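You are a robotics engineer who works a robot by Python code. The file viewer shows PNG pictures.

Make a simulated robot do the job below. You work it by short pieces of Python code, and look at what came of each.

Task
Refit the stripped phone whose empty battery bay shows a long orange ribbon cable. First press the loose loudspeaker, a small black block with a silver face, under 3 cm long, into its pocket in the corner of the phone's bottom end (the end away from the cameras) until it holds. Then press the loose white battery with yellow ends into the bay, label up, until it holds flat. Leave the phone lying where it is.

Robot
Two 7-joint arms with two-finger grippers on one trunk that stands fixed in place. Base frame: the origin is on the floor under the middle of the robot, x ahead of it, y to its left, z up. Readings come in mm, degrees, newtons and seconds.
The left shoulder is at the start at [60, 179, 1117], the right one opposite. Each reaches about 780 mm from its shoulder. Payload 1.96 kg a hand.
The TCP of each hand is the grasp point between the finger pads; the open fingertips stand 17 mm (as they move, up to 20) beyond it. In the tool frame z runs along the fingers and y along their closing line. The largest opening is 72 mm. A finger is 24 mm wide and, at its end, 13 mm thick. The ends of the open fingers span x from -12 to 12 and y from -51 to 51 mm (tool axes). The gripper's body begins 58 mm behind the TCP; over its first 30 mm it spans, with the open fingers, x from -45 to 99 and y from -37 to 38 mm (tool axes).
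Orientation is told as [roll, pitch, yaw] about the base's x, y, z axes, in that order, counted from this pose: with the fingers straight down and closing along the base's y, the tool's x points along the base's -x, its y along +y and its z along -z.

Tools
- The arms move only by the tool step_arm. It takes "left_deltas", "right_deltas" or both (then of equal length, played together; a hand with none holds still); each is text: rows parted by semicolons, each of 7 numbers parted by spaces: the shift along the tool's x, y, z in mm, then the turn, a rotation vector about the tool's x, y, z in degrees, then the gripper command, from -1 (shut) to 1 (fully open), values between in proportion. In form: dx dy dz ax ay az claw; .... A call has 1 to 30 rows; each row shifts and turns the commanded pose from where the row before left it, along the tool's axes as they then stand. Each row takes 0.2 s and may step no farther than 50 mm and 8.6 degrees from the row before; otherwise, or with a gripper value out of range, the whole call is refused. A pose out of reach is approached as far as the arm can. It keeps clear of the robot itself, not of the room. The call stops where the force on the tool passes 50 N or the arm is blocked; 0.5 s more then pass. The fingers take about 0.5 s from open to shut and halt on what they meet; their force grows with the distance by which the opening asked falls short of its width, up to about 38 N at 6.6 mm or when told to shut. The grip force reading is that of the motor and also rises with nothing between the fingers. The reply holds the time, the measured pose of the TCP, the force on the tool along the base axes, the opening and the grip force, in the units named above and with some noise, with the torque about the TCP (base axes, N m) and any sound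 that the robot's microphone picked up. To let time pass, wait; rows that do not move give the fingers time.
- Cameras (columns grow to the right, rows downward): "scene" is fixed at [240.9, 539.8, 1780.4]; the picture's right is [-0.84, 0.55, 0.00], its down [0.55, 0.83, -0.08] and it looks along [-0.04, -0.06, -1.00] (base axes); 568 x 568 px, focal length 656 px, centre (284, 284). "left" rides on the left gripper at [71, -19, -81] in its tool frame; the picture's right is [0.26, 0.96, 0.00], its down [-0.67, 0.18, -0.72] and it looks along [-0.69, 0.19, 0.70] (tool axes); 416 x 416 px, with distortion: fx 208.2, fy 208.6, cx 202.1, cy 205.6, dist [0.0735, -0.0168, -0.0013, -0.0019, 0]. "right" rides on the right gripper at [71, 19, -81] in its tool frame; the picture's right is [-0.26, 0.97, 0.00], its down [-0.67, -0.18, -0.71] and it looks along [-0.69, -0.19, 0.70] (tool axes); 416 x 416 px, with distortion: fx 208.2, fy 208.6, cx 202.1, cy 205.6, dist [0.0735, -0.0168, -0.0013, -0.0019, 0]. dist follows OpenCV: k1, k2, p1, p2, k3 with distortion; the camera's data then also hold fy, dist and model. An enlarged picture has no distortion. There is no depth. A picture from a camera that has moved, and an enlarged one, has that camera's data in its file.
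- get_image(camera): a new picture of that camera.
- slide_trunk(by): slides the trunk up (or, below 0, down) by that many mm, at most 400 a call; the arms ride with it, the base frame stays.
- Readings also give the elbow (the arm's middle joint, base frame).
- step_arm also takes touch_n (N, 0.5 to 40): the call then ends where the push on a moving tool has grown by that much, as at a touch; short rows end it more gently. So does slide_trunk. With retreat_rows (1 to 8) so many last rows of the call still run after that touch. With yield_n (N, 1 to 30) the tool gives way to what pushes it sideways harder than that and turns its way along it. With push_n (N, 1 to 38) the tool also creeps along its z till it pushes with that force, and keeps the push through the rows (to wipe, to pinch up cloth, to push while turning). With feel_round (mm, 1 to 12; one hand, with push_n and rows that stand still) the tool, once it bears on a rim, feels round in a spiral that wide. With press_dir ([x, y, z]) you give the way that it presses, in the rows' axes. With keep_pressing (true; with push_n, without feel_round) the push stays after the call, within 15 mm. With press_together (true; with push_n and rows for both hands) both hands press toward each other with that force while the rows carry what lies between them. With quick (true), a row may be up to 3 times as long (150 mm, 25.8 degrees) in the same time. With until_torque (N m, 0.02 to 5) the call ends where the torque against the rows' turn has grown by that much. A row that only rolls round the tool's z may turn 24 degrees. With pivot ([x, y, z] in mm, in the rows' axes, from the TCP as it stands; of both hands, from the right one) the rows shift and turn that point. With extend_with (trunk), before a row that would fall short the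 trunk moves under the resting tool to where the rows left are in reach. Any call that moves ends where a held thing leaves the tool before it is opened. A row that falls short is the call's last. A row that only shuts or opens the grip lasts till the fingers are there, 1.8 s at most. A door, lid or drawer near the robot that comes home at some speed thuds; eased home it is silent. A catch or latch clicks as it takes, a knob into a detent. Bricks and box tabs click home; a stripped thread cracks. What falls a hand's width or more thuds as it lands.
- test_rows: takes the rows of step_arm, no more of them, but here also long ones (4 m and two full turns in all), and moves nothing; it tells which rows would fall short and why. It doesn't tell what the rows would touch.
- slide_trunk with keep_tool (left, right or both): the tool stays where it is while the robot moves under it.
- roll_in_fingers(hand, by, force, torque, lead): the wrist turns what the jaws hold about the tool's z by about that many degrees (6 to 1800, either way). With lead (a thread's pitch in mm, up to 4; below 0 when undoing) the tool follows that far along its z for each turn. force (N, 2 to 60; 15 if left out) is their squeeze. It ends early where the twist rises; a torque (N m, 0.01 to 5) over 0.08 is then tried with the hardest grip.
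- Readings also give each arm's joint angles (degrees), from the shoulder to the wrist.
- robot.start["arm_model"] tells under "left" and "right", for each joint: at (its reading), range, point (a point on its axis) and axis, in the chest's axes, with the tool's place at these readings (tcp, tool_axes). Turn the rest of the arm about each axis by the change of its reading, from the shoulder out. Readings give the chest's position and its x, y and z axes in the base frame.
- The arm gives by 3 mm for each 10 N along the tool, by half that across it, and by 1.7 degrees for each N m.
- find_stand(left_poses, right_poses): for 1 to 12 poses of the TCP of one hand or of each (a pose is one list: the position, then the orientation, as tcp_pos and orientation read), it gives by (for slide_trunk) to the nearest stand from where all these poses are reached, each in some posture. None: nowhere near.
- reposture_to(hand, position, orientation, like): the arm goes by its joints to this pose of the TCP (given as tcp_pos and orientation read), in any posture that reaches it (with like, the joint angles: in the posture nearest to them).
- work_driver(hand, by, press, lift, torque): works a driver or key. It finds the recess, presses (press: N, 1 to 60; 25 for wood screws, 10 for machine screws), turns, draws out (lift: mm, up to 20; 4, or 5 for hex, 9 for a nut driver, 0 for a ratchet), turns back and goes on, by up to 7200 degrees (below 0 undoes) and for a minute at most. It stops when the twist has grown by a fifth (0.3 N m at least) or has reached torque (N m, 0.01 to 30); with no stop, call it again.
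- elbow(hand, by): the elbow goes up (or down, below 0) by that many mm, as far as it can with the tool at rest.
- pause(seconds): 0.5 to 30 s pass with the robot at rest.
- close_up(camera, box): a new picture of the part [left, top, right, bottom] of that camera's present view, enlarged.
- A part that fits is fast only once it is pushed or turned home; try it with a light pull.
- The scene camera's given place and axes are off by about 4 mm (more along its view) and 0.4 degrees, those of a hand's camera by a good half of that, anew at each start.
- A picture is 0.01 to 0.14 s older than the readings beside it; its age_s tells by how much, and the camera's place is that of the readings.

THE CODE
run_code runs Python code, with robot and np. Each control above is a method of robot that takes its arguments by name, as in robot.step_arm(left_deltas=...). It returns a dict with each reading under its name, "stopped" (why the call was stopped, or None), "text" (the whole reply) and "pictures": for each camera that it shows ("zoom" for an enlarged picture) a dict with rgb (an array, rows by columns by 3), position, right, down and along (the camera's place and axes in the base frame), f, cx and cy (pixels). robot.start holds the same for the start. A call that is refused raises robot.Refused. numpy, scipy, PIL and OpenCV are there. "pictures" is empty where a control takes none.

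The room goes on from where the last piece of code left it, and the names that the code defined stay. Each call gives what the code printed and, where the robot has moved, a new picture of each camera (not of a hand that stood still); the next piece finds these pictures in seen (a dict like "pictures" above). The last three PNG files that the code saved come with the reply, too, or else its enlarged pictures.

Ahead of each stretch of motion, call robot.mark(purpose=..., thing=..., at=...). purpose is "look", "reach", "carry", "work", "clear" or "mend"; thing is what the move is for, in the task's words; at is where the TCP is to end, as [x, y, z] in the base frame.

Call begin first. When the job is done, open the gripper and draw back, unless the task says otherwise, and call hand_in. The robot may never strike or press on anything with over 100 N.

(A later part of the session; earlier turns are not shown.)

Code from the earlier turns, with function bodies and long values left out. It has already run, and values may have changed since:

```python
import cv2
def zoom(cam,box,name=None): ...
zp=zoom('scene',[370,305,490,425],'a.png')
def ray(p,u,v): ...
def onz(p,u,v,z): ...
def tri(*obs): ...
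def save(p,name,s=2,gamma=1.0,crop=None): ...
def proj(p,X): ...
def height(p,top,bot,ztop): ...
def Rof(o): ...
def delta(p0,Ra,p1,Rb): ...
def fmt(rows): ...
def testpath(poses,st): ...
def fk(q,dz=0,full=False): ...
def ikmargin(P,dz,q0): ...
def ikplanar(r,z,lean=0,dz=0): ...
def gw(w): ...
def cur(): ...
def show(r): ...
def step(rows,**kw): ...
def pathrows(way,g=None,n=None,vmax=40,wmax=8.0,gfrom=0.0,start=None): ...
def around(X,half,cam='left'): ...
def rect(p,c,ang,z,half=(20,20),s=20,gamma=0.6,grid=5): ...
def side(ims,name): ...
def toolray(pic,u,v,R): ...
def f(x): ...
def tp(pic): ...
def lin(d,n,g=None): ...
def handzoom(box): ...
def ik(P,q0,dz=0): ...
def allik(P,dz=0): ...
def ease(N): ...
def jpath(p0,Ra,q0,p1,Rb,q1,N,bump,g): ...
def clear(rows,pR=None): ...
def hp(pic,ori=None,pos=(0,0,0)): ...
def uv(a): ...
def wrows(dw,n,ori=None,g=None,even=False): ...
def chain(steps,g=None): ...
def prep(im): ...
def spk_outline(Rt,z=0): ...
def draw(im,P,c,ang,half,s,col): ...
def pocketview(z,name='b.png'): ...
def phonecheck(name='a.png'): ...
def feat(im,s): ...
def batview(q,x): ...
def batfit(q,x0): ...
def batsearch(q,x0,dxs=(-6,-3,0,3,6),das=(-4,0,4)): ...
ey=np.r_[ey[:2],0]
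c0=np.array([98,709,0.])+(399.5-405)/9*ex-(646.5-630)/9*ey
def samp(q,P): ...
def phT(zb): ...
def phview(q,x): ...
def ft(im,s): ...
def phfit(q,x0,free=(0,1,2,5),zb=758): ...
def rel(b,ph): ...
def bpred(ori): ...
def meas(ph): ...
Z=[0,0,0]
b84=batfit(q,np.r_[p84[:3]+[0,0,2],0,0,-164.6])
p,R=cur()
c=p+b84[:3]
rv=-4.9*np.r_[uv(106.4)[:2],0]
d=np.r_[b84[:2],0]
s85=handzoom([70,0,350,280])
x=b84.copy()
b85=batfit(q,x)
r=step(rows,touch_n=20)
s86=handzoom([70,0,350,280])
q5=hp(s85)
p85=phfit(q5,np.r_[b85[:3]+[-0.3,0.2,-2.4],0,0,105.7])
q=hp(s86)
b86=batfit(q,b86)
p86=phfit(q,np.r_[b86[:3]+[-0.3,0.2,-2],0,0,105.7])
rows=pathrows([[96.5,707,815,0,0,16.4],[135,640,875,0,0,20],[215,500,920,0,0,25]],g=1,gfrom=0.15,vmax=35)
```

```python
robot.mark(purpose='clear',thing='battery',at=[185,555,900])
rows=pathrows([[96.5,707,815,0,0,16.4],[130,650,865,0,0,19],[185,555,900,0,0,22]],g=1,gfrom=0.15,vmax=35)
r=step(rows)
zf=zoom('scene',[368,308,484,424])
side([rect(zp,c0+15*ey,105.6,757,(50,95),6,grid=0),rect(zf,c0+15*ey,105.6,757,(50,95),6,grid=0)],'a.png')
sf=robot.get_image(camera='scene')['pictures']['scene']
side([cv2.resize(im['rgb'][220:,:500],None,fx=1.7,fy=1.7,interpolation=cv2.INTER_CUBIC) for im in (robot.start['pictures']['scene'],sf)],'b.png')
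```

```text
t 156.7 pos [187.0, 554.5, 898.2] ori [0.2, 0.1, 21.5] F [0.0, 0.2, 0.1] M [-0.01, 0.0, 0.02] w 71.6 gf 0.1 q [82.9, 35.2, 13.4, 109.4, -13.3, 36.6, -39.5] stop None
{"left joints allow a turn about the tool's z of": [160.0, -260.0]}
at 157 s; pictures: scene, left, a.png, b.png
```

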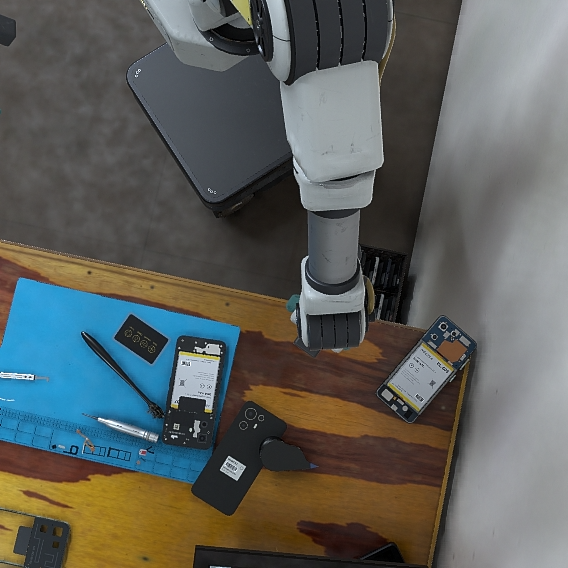

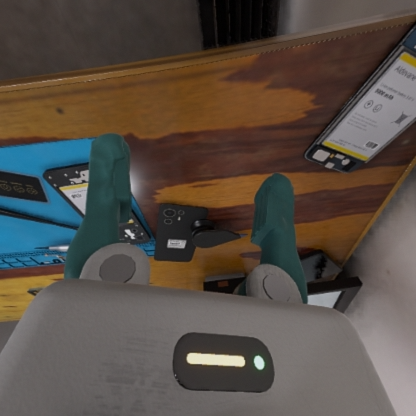

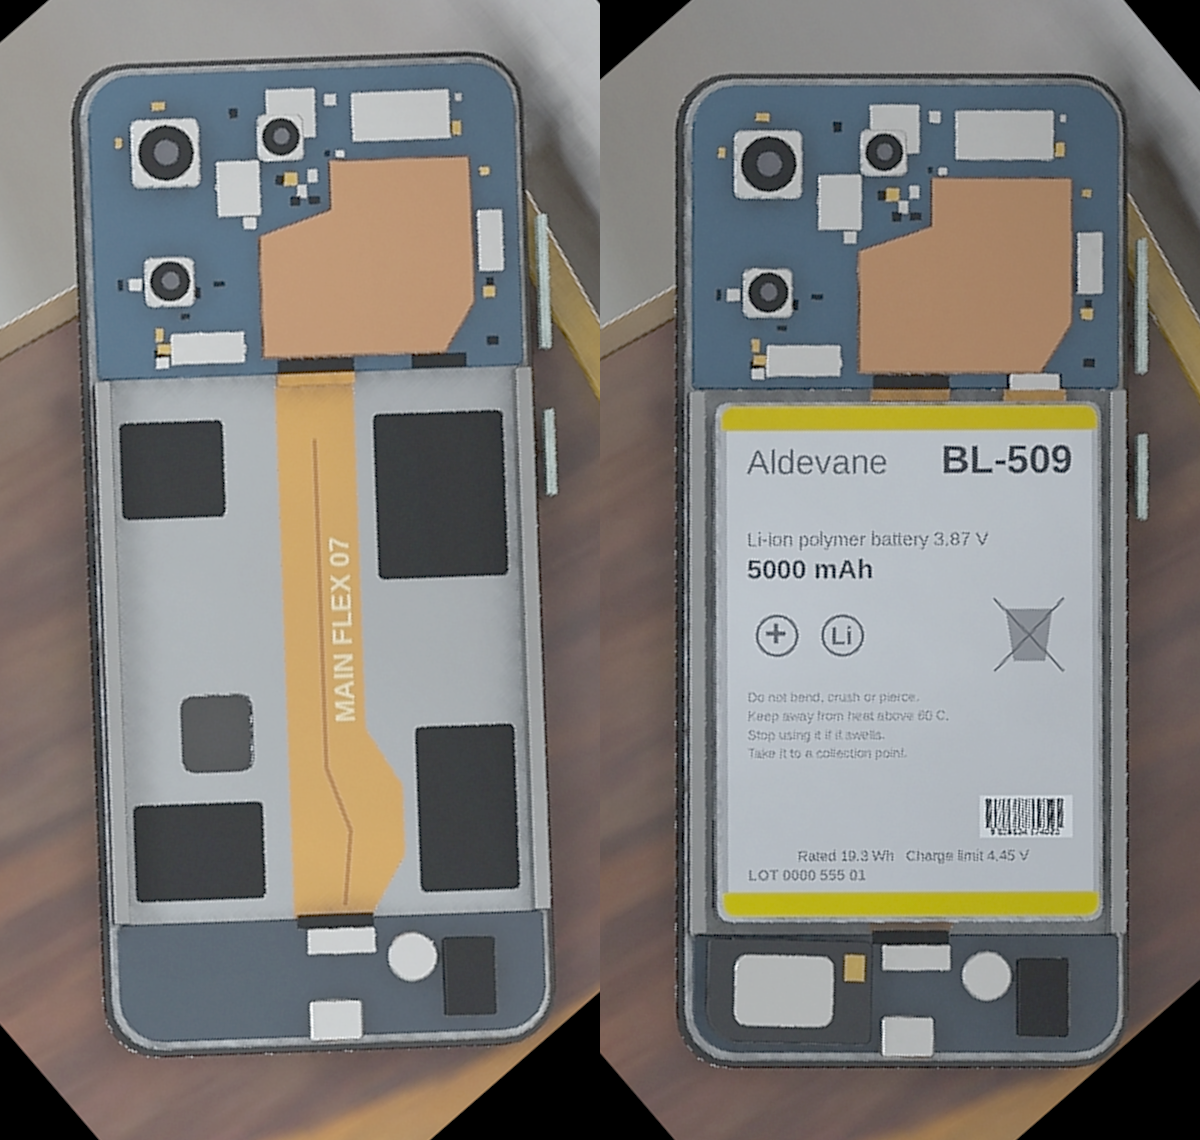

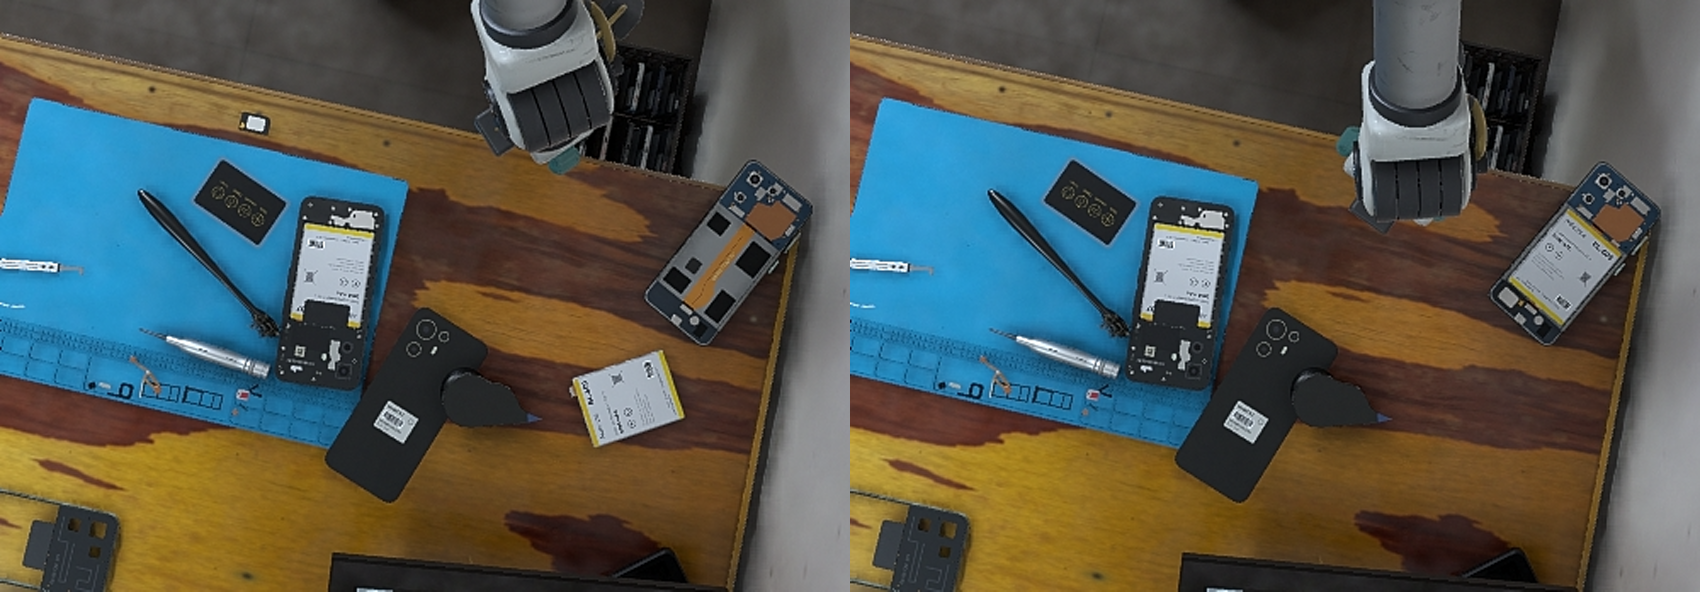

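Request:
hand_in()

```text
Handed in.
```

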